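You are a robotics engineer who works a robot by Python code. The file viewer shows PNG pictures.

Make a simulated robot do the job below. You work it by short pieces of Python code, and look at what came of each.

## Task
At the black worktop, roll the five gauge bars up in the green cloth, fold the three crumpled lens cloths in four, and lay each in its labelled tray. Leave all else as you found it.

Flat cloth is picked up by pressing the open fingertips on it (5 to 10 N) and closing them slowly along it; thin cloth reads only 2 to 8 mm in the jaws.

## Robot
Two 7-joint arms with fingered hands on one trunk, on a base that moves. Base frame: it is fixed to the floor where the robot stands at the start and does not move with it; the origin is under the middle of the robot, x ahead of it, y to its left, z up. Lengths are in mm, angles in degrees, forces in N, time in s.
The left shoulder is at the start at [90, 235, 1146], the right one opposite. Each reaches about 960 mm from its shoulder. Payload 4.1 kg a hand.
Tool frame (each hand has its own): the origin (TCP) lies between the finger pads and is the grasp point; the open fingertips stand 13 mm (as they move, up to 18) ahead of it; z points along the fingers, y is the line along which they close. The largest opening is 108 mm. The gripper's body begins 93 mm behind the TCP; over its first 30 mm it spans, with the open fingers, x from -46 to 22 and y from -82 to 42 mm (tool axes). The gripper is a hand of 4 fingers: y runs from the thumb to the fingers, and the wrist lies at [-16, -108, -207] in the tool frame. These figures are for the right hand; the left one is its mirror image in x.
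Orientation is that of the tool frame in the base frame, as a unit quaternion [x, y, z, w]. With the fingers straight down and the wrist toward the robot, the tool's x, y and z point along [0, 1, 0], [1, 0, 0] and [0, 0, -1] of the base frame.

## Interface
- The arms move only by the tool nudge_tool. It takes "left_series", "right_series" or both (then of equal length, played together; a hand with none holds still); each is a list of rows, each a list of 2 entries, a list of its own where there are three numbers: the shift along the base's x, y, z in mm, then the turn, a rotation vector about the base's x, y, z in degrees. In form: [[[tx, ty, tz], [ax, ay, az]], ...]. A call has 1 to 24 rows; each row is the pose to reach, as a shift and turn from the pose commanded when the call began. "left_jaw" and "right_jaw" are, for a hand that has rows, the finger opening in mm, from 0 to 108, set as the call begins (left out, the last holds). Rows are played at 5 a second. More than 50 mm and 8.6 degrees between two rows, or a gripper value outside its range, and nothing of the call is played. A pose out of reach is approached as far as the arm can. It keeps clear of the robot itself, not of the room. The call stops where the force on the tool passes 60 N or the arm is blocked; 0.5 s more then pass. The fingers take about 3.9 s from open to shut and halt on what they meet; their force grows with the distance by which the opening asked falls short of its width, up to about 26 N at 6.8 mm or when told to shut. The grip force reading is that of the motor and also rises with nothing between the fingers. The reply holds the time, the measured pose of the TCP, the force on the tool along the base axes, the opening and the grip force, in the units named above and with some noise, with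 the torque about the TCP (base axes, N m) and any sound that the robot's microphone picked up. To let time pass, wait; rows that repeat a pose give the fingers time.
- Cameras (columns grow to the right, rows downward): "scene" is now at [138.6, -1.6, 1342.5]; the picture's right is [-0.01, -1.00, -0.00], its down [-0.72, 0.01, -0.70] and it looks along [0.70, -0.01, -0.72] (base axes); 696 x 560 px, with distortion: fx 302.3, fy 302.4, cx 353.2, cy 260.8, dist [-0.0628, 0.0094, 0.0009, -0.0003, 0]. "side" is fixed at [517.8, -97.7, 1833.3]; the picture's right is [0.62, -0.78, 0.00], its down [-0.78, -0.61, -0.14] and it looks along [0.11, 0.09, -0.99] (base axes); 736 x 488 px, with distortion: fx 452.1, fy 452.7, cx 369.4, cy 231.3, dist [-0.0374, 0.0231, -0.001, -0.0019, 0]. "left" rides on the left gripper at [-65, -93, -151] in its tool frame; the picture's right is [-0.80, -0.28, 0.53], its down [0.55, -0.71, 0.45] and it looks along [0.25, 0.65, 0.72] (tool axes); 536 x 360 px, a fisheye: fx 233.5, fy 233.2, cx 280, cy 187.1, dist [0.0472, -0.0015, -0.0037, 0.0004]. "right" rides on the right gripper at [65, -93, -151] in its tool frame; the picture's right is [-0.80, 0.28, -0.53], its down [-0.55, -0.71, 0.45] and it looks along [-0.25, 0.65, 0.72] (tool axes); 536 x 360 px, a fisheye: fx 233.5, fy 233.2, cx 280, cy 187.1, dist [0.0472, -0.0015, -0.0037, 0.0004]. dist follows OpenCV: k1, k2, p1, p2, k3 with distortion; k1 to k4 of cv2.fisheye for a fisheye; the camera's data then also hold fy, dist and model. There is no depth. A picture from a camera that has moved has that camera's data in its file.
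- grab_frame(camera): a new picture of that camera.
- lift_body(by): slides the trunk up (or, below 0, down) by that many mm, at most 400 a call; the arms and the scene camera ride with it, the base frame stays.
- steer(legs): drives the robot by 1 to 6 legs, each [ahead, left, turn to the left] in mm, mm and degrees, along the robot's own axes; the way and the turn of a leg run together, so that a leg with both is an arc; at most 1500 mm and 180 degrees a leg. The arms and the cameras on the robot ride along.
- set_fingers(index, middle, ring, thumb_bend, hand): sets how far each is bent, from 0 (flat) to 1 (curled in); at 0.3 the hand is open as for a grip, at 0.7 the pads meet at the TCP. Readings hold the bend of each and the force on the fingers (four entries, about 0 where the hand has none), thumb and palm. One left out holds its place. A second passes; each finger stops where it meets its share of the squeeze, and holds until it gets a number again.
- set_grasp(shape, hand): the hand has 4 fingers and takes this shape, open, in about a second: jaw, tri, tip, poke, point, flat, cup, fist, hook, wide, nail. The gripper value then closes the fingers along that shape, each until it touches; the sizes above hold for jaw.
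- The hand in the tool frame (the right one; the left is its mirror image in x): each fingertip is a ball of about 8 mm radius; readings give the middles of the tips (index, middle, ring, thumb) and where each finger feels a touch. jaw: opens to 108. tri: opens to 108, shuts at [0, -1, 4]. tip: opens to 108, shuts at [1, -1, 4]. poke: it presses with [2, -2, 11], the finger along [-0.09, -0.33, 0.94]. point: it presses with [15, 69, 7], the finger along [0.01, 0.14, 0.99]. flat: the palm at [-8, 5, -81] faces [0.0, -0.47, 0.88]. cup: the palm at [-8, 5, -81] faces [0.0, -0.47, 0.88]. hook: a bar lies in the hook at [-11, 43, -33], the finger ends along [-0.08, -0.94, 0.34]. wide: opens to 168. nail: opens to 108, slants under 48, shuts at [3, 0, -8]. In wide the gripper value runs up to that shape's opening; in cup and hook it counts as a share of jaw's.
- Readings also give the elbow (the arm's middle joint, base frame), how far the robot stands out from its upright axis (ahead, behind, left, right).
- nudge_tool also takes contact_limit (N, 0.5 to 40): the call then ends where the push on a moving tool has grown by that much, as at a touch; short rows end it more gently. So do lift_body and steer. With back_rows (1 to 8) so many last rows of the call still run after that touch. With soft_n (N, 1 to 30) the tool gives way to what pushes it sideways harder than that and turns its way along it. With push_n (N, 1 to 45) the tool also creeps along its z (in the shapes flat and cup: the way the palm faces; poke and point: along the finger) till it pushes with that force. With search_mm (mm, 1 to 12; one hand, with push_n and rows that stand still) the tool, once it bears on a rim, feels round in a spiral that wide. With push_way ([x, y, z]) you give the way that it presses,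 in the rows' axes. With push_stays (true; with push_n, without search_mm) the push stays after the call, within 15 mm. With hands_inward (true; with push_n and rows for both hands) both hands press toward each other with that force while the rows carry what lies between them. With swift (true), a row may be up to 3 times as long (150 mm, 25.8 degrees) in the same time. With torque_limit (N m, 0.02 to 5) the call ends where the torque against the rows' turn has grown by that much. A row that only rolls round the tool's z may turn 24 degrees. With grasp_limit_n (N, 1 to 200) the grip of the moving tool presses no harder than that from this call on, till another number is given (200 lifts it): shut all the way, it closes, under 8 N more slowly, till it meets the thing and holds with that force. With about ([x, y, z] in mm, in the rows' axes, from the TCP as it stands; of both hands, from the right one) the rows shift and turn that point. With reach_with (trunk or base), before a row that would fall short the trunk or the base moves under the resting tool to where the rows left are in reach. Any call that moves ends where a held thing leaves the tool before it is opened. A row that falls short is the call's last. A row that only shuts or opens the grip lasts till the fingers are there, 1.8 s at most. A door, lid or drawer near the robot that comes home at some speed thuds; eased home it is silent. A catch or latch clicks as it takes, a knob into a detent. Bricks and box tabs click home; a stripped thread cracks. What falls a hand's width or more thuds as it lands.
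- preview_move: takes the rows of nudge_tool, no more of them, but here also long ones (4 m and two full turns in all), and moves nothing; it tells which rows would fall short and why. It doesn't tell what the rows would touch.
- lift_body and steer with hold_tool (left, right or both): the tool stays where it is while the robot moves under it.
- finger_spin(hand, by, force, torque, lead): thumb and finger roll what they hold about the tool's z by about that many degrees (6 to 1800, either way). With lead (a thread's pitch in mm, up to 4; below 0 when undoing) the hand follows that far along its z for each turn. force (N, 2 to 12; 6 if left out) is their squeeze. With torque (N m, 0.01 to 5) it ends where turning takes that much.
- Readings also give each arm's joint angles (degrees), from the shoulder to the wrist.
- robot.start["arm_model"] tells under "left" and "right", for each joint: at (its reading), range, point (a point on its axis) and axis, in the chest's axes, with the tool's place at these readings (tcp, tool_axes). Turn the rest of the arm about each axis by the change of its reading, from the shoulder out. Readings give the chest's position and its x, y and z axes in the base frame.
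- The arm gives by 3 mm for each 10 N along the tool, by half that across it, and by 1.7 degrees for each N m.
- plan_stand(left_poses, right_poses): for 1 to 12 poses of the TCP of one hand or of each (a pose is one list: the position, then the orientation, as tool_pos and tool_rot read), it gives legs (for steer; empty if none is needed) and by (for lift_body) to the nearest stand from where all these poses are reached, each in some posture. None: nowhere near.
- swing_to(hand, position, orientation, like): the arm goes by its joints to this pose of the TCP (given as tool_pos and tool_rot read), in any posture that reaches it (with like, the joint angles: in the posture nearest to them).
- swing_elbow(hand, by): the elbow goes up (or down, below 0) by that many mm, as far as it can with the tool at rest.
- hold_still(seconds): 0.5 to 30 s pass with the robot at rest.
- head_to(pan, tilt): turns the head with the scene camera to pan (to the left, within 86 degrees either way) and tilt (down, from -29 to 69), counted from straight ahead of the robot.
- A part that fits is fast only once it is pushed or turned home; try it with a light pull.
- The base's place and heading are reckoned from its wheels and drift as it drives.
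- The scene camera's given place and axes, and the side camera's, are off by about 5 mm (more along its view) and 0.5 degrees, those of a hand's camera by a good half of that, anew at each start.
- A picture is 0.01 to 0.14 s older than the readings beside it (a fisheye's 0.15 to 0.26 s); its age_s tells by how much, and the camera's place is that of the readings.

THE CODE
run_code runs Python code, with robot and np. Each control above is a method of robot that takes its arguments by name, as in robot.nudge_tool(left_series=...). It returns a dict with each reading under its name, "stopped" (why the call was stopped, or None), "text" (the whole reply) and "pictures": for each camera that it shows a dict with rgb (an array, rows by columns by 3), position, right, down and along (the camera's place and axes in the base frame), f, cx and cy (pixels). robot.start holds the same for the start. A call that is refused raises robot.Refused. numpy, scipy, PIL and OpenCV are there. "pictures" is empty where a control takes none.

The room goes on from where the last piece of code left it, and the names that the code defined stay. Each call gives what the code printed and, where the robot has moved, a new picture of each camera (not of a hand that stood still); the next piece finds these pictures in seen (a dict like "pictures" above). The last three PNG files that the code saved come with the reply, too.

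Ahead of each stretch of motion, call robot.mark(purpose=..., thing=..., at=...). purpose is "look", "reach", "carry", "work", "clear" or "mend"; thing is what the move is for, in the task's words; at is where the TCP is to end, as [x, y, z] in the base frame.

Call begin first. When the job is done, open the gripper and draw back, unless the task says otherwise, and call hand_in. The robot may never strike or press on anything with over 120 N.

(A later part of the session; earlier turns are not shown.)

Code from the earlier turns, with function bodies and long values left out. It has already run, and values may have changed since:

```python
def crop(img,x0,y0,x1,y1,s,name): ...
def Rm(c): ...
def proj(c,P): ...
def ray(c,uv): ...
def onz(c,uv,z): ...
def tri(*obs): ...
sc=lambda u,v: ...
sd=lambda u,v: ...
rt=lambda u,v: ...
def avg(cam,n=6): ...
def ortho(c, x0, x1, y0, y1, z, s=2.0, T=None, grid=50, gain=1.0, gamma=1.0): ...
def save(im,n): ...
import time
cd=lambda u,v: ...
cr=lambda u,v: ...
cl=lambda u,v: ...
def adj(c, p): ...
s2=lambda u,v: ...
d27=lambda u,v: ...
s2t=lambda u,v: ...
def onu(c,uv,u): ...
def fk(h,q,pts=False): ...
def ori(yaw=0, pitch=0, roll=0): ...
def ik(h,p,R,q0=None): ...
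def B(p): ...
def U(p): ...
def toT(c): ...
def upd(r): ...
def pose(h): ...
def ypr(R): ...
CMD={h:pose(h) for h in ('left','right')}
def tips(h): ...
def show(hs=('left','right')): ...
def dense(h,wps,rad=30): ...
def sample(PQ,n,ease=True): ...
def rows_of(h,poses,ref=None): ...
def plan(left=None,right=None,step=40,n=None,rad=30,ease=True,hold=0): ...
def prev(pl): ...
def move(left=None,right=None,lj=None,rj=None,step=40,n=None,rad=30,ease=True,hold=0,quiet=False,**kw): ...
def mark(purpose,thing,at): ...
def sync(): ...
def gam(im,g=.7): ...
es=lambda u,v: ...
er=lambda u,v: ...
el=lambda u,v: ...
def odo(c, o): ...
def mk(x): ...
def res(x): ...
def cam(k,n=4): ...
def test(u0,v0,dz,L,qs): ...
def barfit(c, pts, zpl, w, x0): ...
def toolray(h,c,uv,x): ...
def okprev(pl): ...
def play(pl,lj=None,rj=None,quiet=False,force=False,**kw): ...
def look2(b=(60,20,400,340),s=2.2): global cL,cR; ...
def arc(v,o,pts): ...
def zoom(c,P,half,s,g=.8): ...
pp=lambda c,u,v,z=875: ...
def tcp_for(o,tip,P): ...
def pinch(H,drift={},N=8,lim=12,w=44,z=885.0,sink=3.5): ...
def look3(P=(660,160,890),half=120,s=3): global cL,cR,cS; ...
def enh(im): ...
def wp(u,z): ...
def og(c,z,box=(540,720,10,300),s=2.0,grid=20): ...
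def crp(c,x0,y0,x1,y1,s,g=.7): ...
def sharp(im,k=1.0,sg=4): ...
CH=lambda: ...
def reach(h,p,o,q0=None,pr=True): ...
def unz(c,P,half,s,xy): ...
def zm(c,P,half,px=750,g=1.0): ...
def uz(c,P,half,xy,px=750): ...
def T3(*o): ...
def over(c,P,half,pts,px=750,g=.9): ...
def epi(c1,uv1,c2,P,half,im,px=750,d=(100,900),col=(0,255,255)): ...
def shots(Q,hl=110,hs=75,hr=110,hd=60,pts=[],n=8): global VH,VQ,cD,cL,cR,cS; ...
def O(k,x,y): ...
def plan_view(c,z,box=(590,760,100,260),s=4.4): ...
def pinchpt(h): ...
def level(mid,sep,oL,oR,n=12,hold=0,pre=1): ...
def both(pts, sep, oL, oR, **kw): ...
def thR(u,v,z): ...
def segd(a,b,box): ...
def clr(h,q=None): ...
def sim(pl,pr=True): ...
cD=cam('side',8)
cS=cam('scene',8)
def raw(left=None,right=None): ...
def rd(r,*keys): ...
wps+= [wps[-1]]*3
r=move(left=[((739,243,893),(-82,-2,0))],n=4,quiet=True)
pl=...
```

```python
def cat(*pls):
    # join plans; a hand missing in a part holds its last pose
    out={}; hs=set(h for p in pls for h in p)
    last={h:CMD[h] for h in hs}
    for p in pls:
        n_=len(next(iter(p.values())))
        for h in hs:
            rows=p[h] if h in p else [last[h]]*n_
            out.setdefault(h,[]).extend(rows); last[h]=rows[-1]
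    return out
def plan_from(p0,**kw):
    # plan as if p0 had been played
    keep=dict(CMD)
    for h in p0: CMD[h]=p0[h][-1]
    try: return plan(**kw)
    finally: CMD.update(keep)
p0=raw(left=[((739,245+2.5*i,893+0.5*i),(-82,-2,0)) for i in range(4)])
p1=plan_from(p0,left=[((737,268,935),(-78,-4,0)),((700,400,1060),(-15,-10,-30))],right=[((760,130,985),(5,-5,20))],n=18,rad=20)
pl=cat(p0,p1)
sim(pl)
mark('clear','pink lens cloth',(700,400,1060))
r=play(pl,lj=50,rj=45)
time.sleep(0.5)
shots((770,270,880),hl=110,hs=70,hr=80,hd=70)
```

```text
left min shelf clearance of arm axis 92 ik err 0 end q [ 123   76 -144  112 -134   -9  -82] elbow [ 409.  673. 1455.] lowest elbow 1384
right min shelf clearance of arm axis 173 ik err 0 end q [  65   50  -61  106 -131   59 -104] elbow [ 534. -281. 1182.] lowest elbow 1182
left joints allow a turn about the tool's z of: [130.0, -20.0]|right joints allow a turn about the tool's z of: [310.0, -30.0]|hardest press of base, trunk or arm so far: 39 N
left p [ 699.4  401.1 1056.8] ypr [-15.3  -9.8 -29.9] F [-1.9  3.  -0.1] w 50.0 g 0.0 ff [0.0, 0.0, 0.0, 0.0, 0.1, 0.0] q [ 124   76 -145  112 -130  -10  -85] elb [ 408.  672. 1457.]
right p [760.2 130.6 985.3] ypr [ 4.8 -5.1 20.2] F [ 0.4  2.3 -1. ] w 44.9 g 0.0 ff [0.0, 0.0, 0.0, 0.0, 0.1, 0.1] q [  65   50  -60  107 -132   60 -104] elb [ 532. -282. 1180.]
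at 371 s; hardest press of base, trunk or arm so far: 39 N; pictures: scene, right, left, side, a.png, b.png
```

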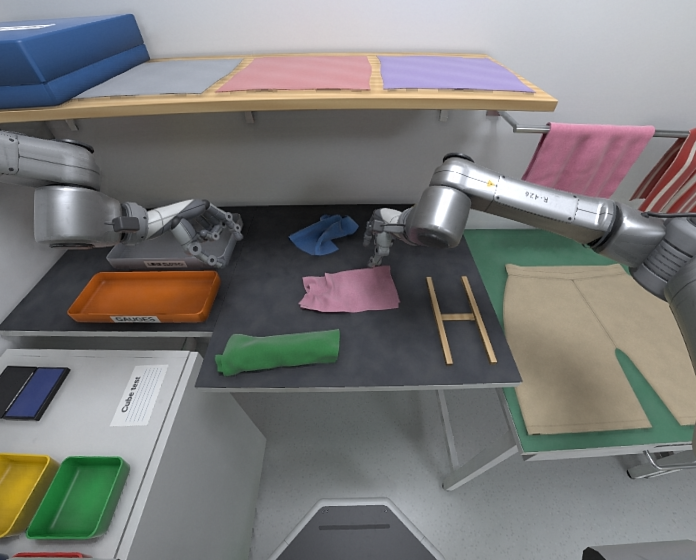

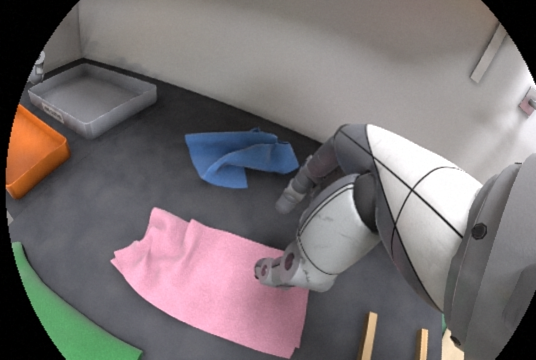

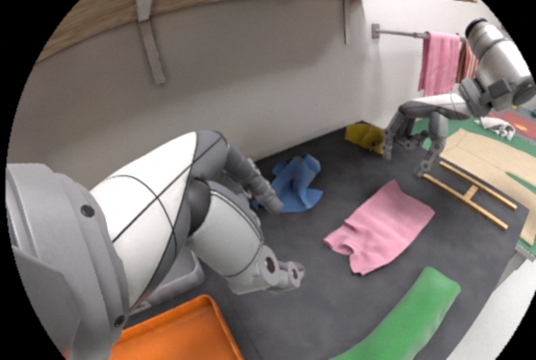

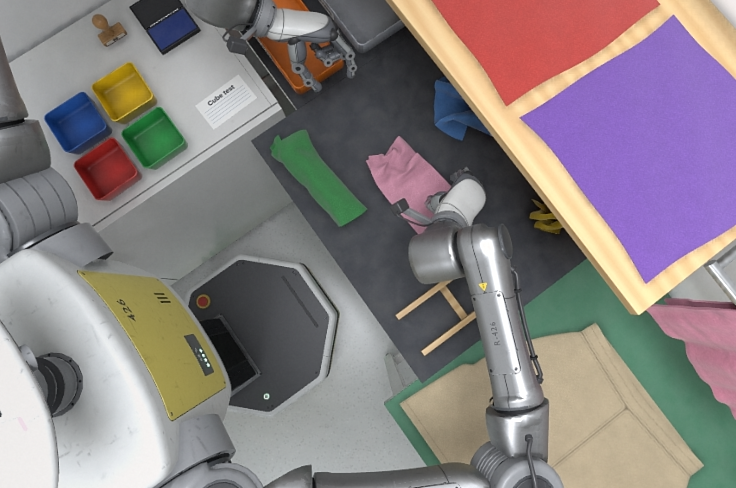

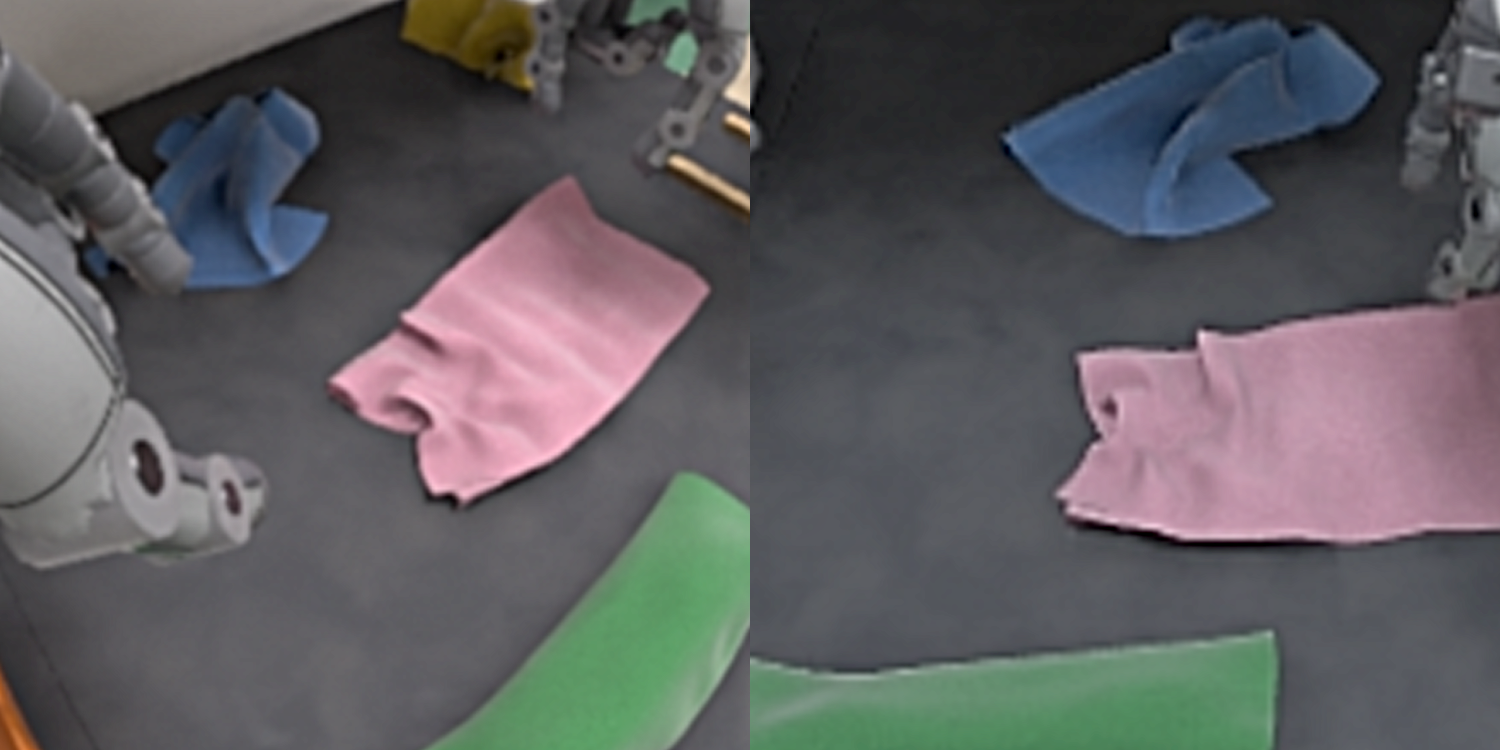

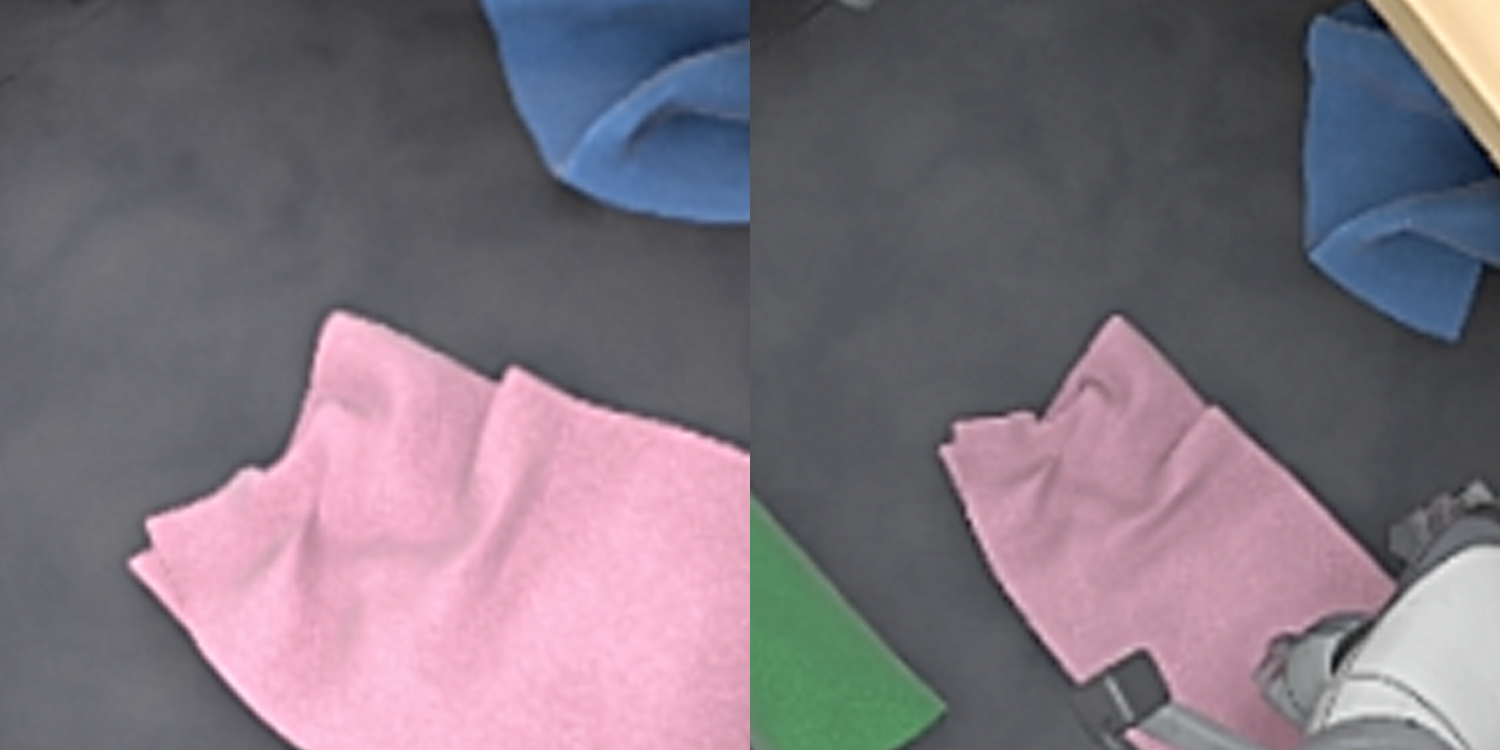

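```python
shots((778,280,880),hl=45,hs=35,hr=35,hd=35,n=12)
im=ortho(cS,660,840,180,340,878,s=4.5,grid=20)
im2=ortho(cD,660,840,180,340,878,s=4.5,grid=20)
save(np.hstack([im,im2]),'c.png')
```

```text
at 371 s; hardest press of base, trunk or arm so far: 39 N; pictures: a.png, b.png, c.png
```

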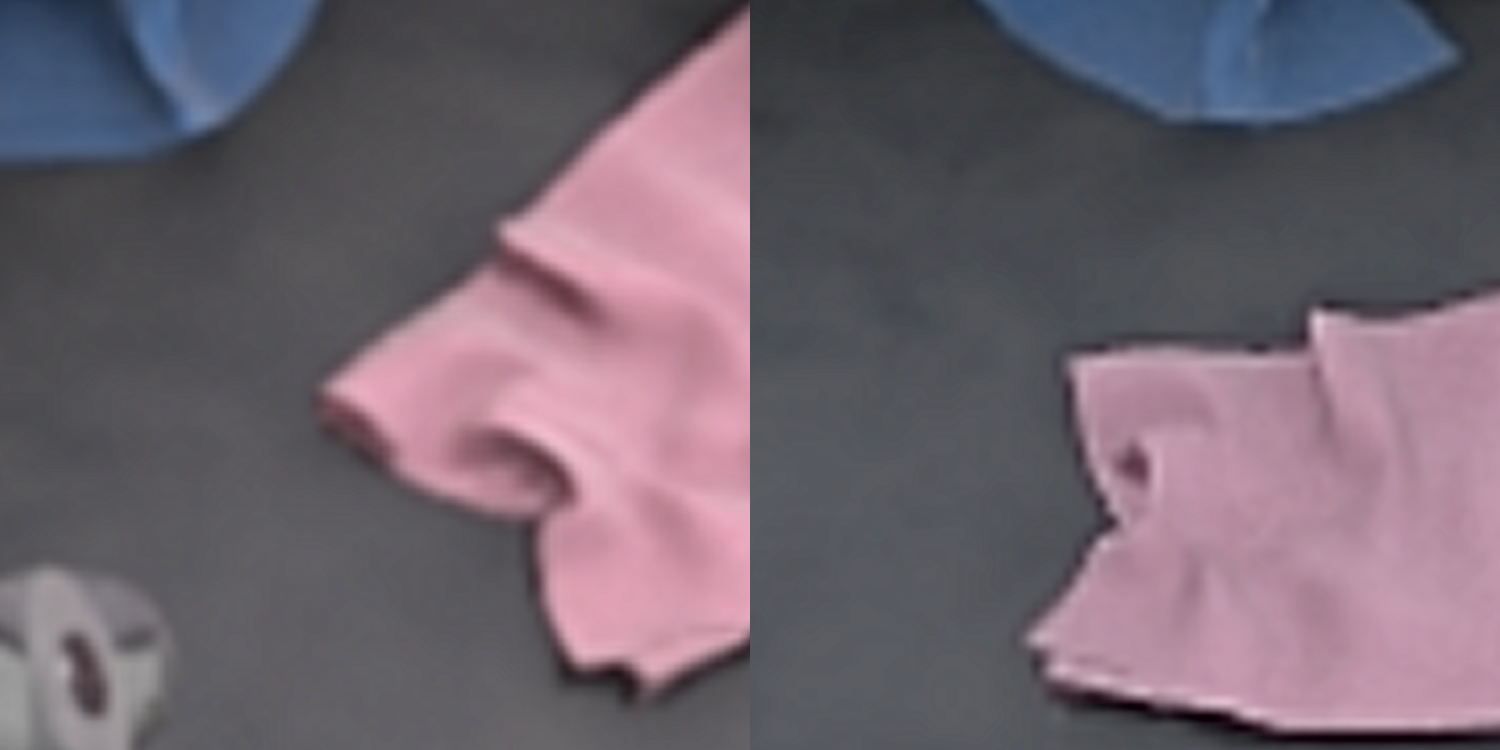

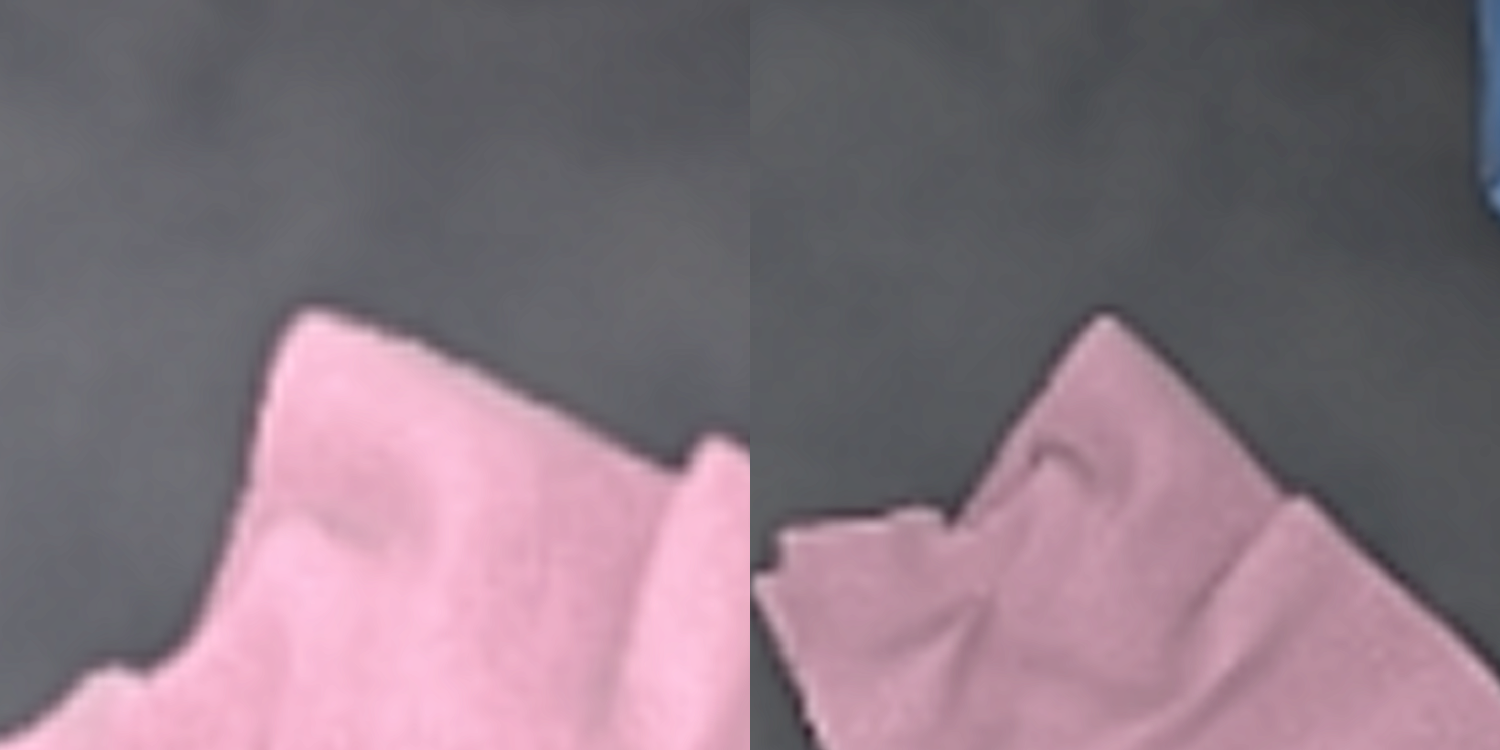

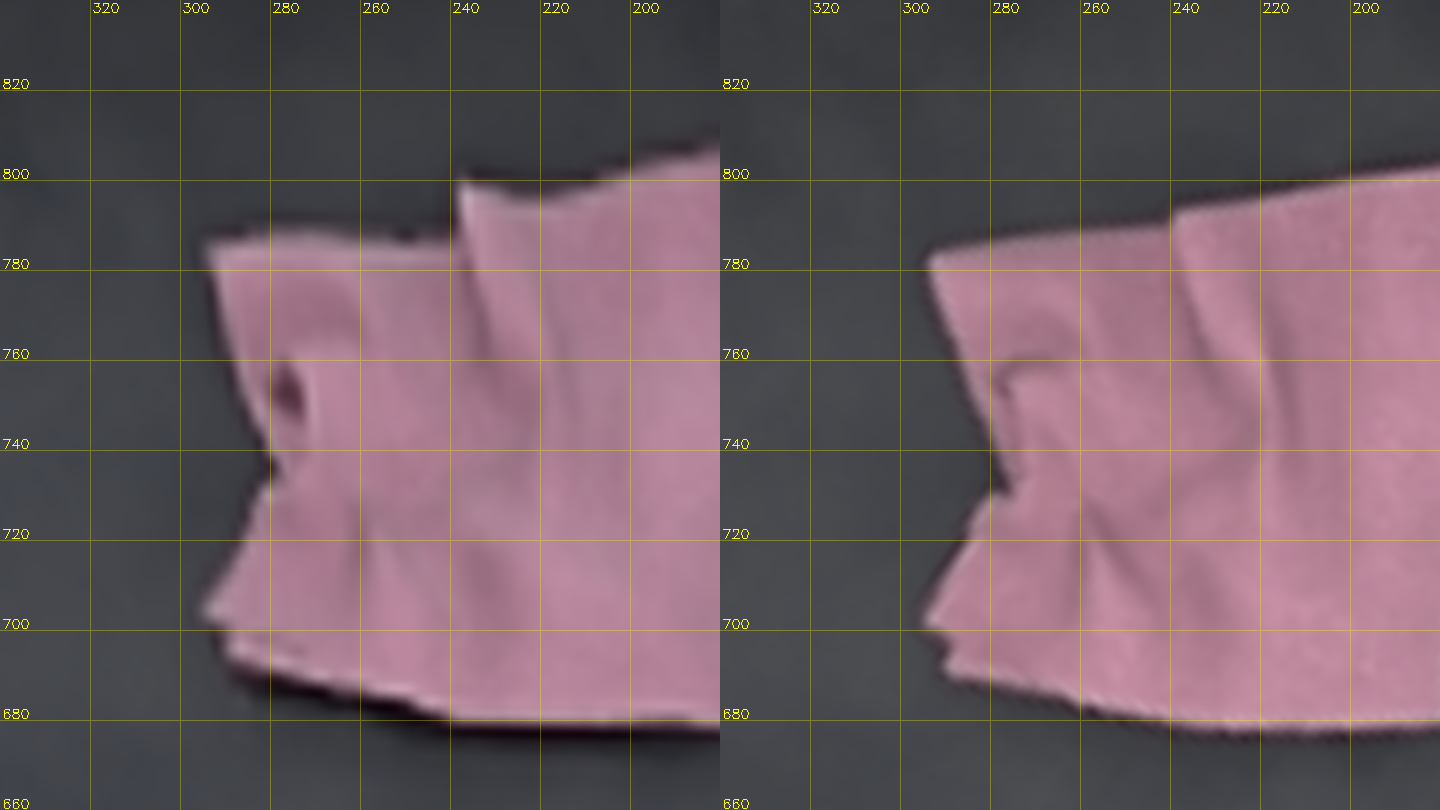

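```python
mark('reach','pink lens cloth',(775,275,883))
pl=plan(right=[((772,262,935),(7,-1,16)),((775,275,883),(7,0,15))],n=12,rad=30,hold=1)
sim(pl)
r=play(pl,rj=36)
print(tips('right')); rd(r,'right_touch','right_fingertips')
shots((775,277,880),hl=55,hs=45,hr=55,hd=45)
```

```text
right min shelf clearance of arm axis 173 ik err 0 end q [  67   24  -67   83 -138   61 -106] elbow [ 580. -123. 1126.] lowest elbow 1126
right joints allow a turn about the tool's z of: [110.0, -40.0]|hardest press of base, trunk or arm so far: 39 N
right p [774.5 275.3 884.4] ypr [ 7.1  0.1 15.1] F [2.6 0.2 5. ] w 37.7 g 0.0 ff [0.0, 0.1, 0.1, 0.0, 0.1, 0.1] q [  68   25  -67   84 -138   62 -105] elb [ 580. -126. 1127.]
[[800.3 279.4 880.3]
 [774.  251.9 930.3]
 [771.9 233.1 935.1]
 [749.9 271.1 881. ]]
['right_fingertips: [[-0.2, 26.2, 4.1], [-10.5, -3.4, -50.4], [-27.0, -7.8, -59.8], [-2.0, -24.9, 3.0]]']
at 374 s; hardest press of base, trunk or arm so far: 39 N; pictures: scene, right, side, a.png, b.png
```

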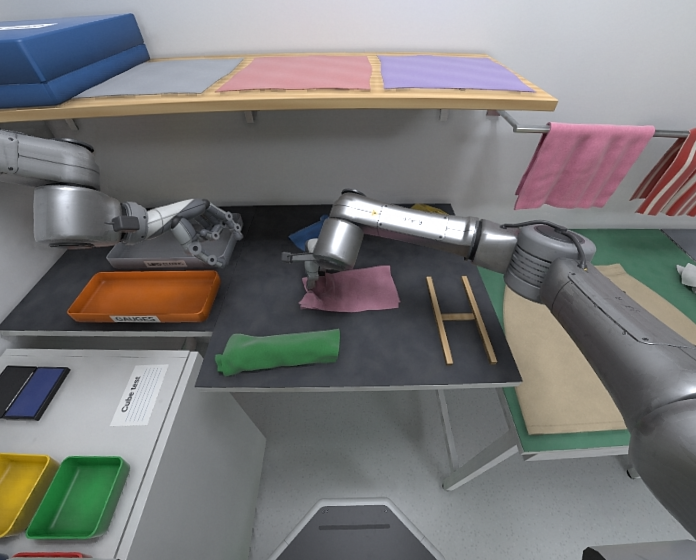

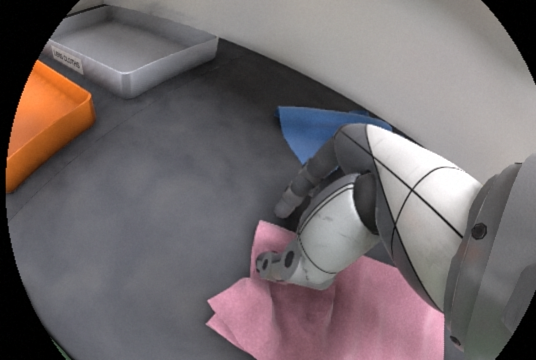

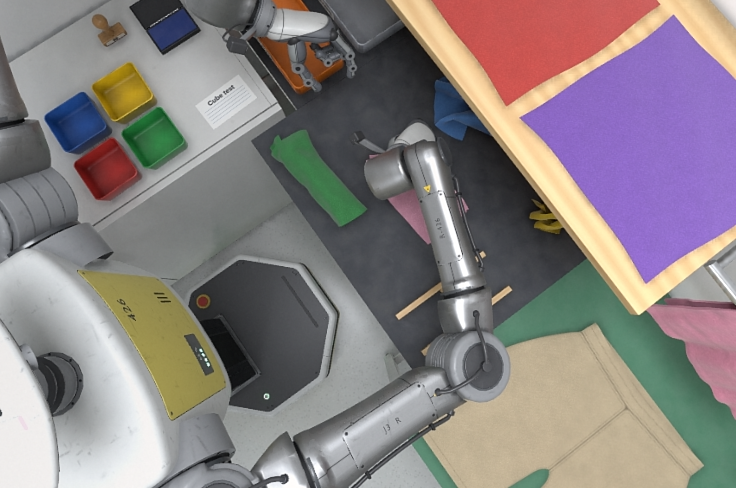

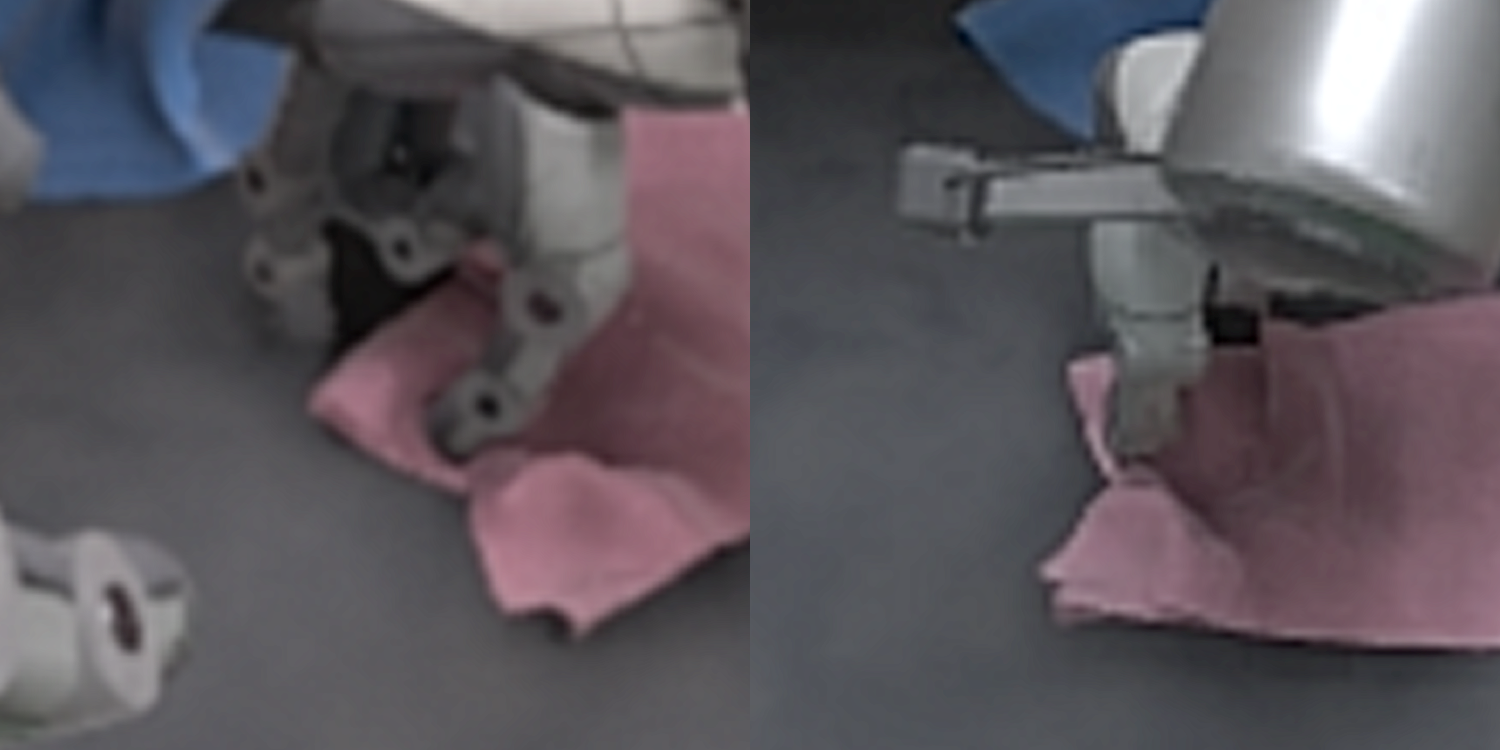

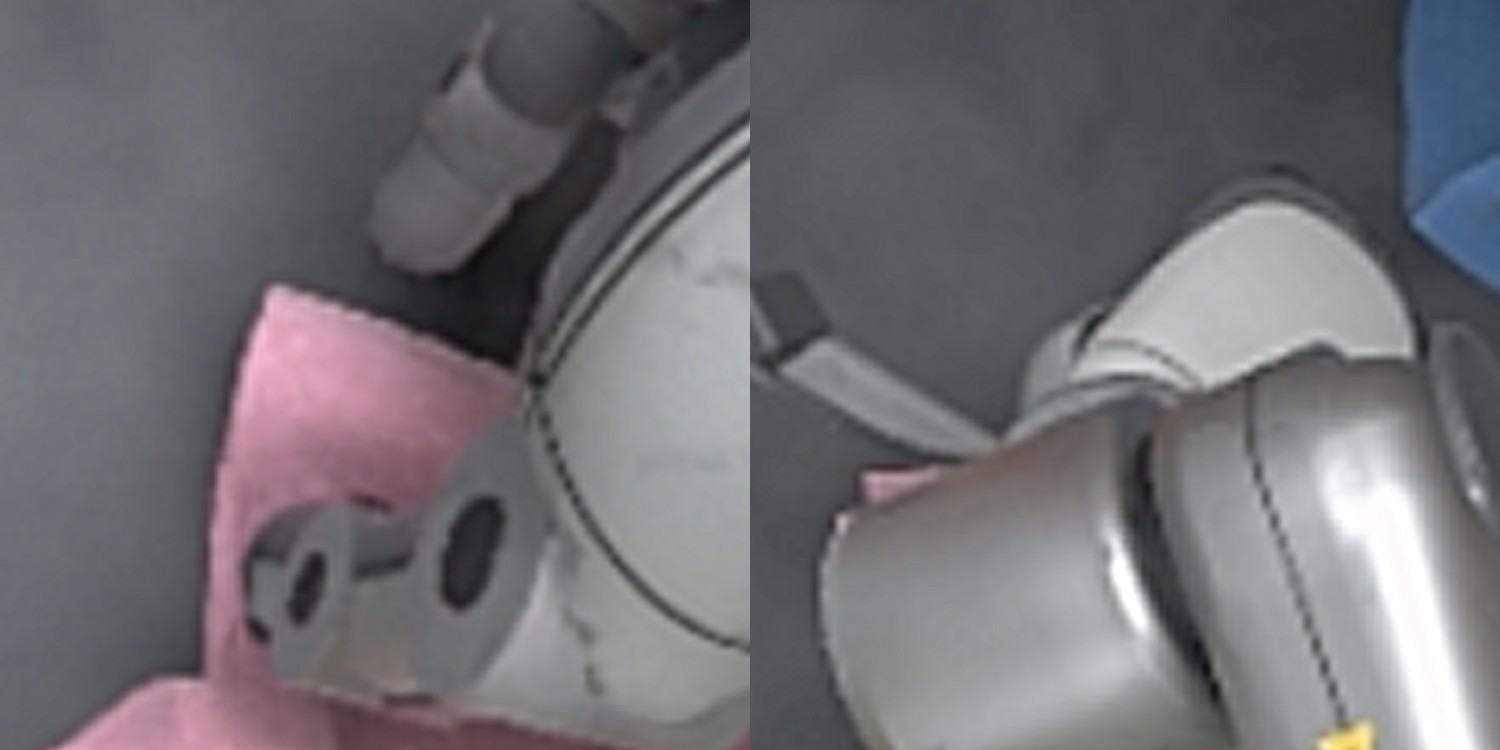

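```python
mark('reach','pink lens cloth',(757,273,883))
wps=[]
for i in range(7):
    f_=(i+1)/7
    wps.append(((775-17.5*f_,275-2.2*f_,883),(7,0.6+2.4*f_,15)))
wps+=[wps[-1]]*3
r=play(raw(right=wps),rj=0,grasp_limit_n=12)
print(tips('right')); rd(r,'right_touch','right_fingertips')
shots((760,275,882),hl=55,hs=45,hr=55,hd=45)
```

```text
right joints allow a turn about the tool's z of: [120.0, -40.0]|hardest press of base, trunk or arm so far: 39 N
right p [758.5 274.  884.4] ypr [ 7.   2.8 15. ] F [2.1 0.9 3.2] w 0.0 g 11.9 ff [0.0, 0.1, 0.0, 0.0, 0.1, 0.0] q [  68   25  -67   86 -136   64 -105] elb [ 581. -129. 1128.]
[[766.7 278.9 878.5]
 [759.8 250.7 934.3]
 [758.8 232.1 938.1]
 [751.2 274.9 881.1]]
['right_fingertips: [[2.4, 9.0, 6.3], [-9.5, -3.9, -54.1], [-26.3, -7.4, -62.4], [0.8, -7.0, 4.0]]']
at 376 s; hardest press of base, trunk or arm so far: 39 N; pictures: scene, right, side, a.png, b.png
```

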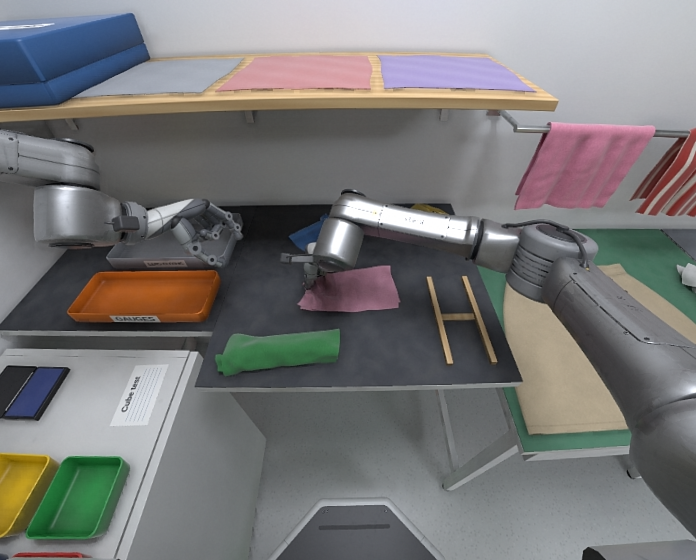

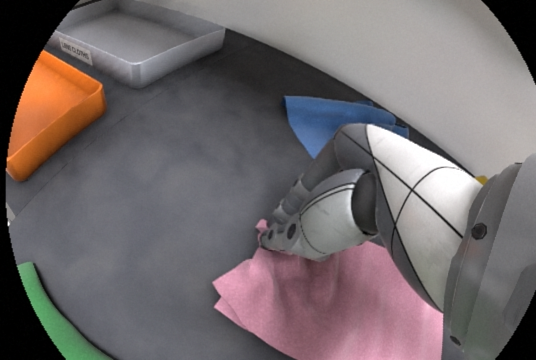

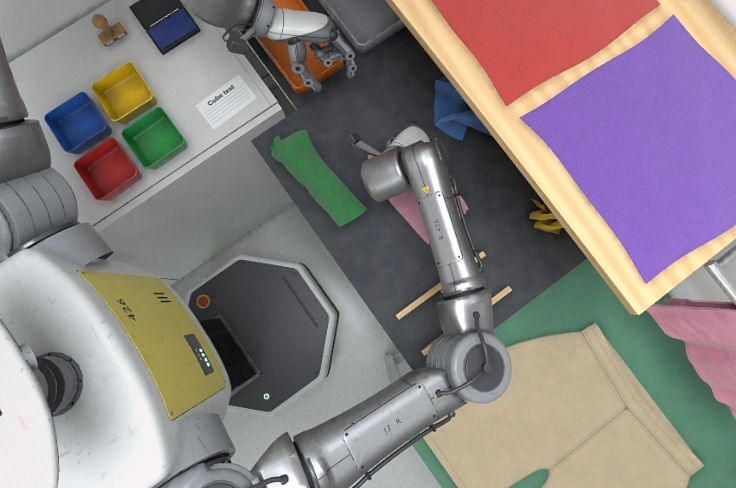

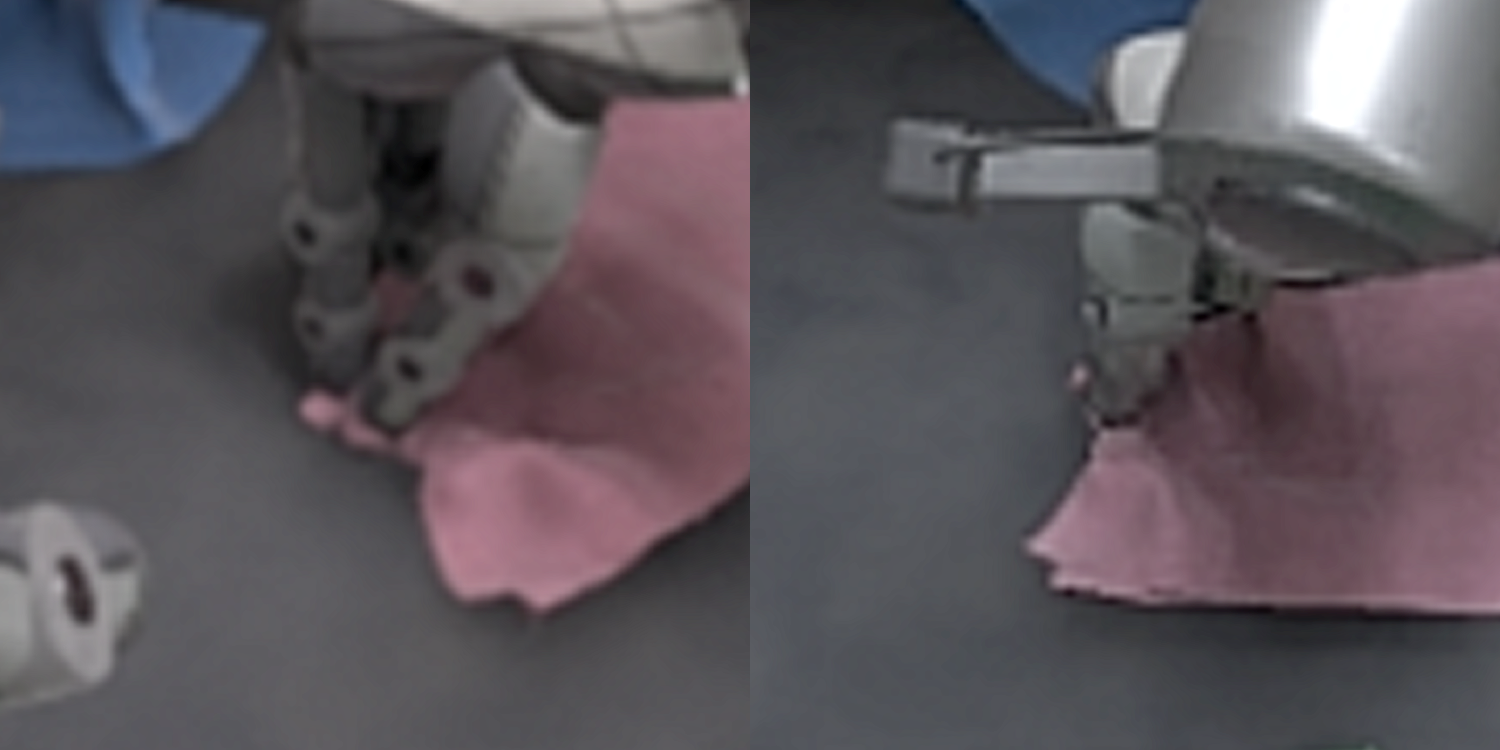

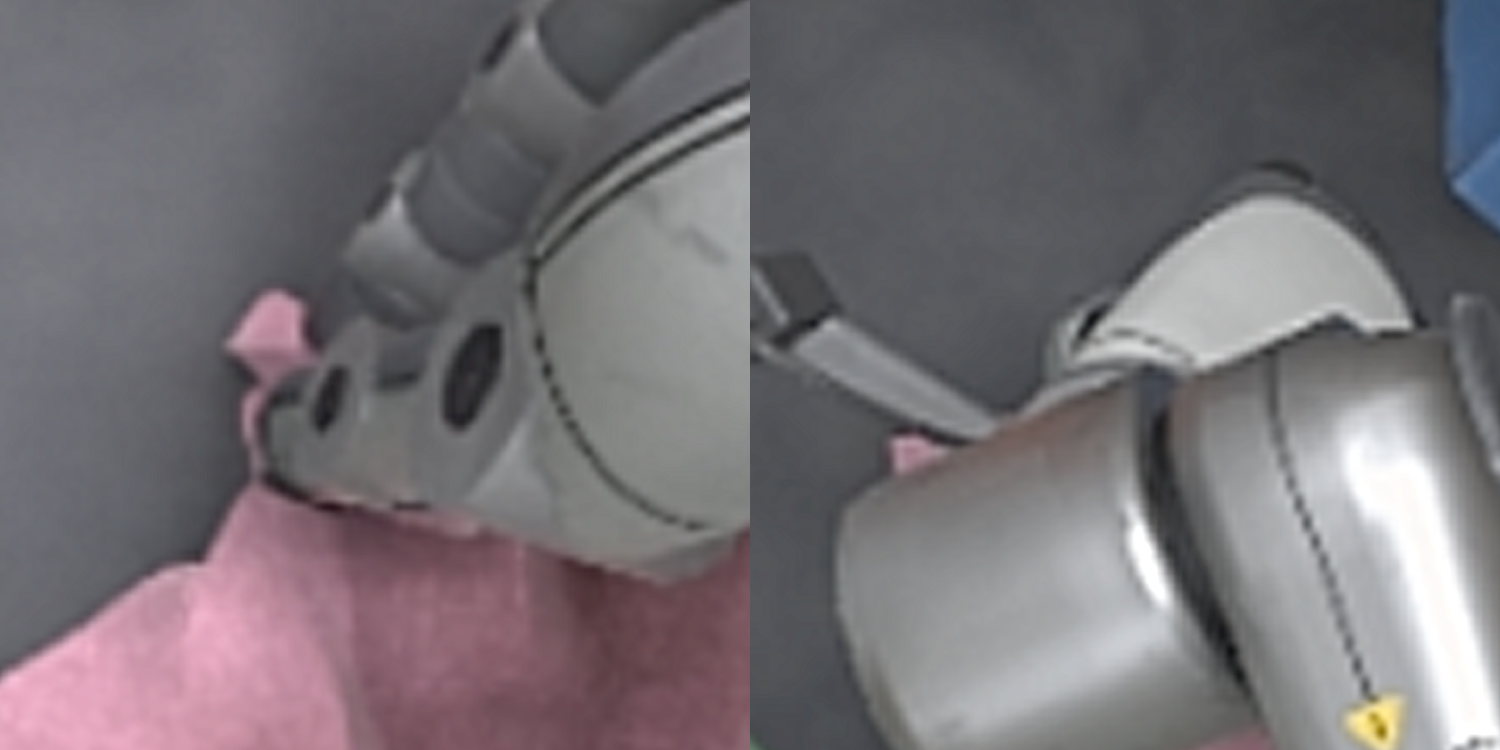

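```python
mark('work','pink lens cloth',(700,170,1150))
pl=plan(right=[((755,262,930),(7,0,18)),((730,190,1060),(3,-6,38)),((700,170,1150),(0,-8,48))],n=18,rad=40)
sim(pl)
r=play(pl)
print(tips('right')); rd(r,'right_fingertips')
time.sleep(3)
shots((700,190,1080),hl=170,hs=150,hr=170,hd=100)
```

```text
right min shelf clearance of arm axis 143 ik err 0 end q [  62   55  -42  121 -126   56  -86] elbow [ 508. -313. 1188.] lowest elbow 1128
right joints allow a turn about the tool's z of: [300.0, -40.0]|hardest press of base, trunk or arm so far: 39 N
right p [ 699.6  170.2 1150. ] ypr [ 0.2 -8.  48. ] F [ 0.6  1.5 -1.7] w 0.0 g 5.1 ff [0.0, 0.1, 0.1, 0.1, 0.0, 0.0] q [  62   56  -42  122 -127   56  -85] elb [ 509. -315. 1191.]
[[ 704.7  174.5 1148.8]
 [ 692.5  117.8 1184.3]
 [ 691.1   99.9 1175.8]
 [ 690.6  174.1 1146.2]]
['right_fingertips: [[1.5, 4.9, 4.5], [-9.0, -2.4, -62.3], [-27.1, -5.1, -70.1], [0.8, -9.4, 4.6]]']
at 385 s; hardest press of base, trunk or arm so far: 39 N; pictures: scene, right, side, a.png, b.png
```

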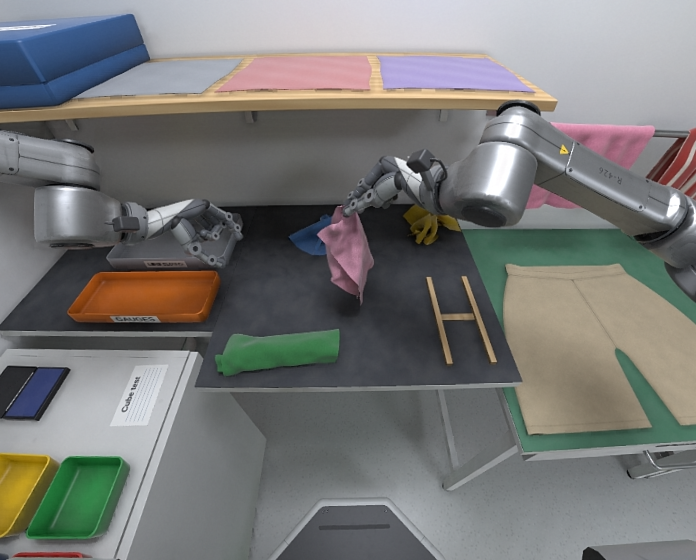

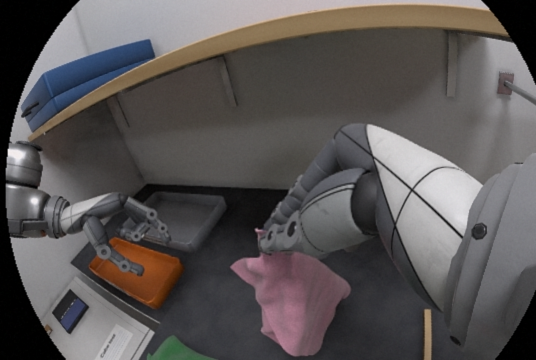

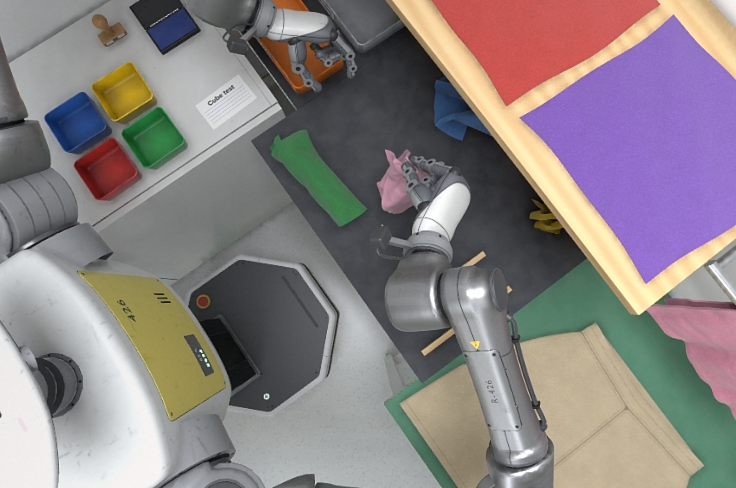

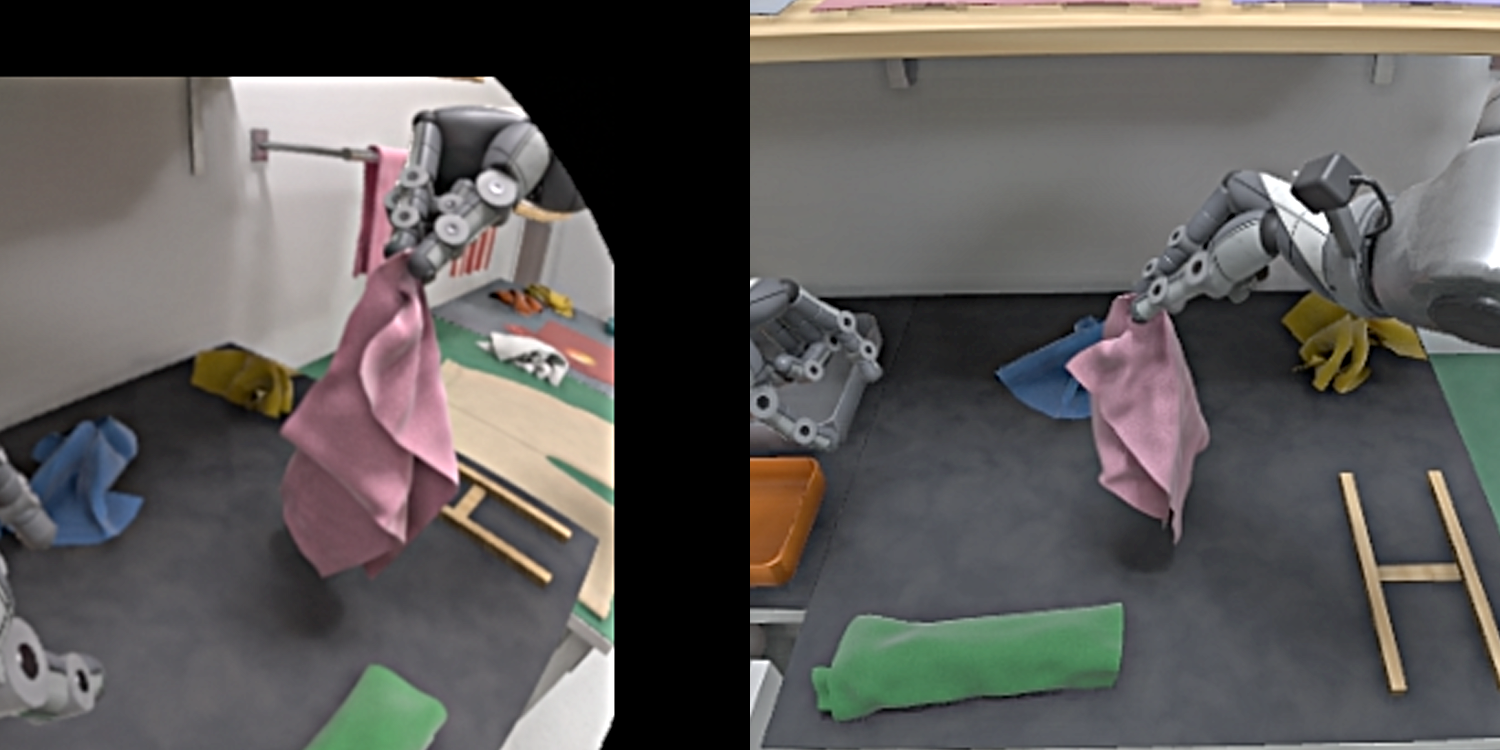

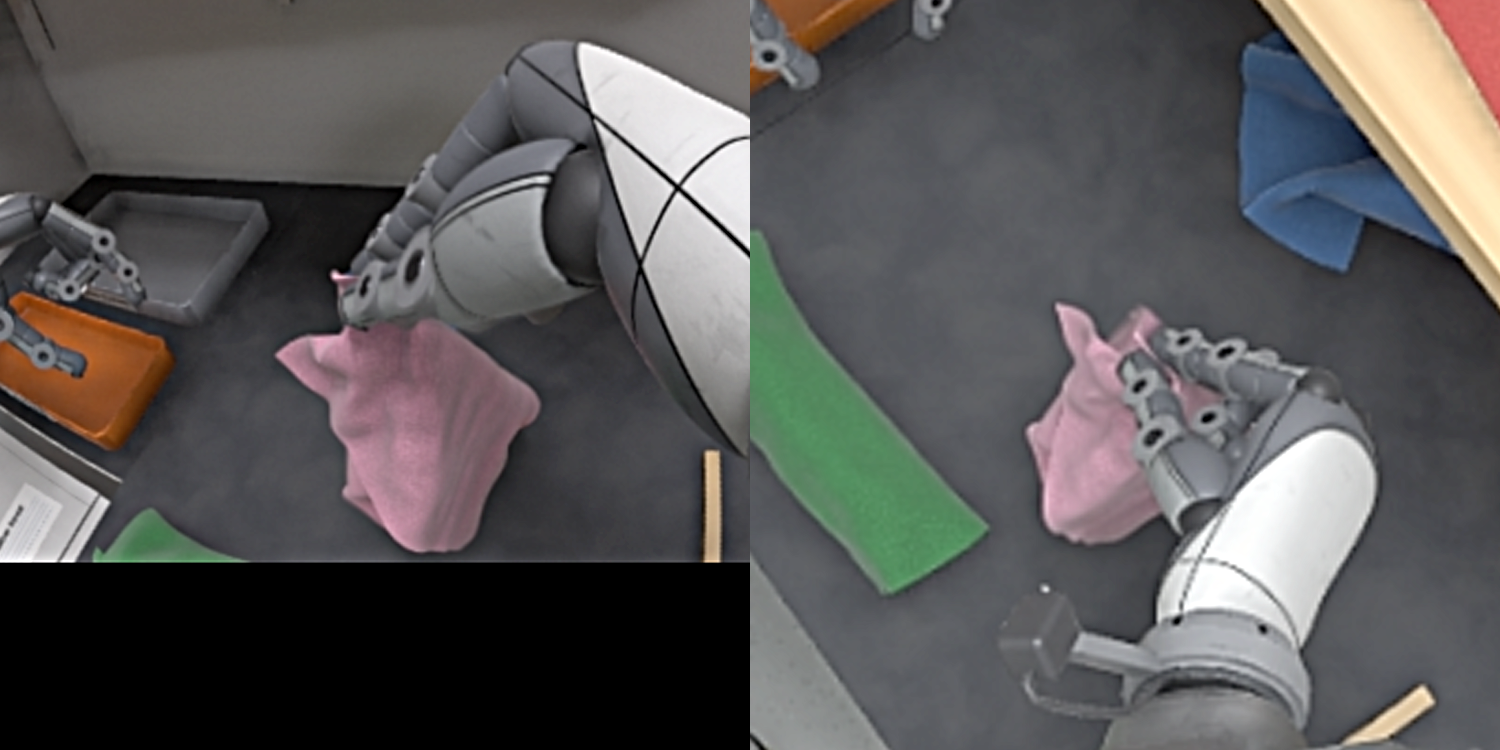

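```python
shots((700,190,1050),hl=105,hs=75,hr=90,hd=50,n=12)
```

```text
at 390 s; hardest press of base, trunk or arm so far: 39 N; pictures: a.png, b.png
```

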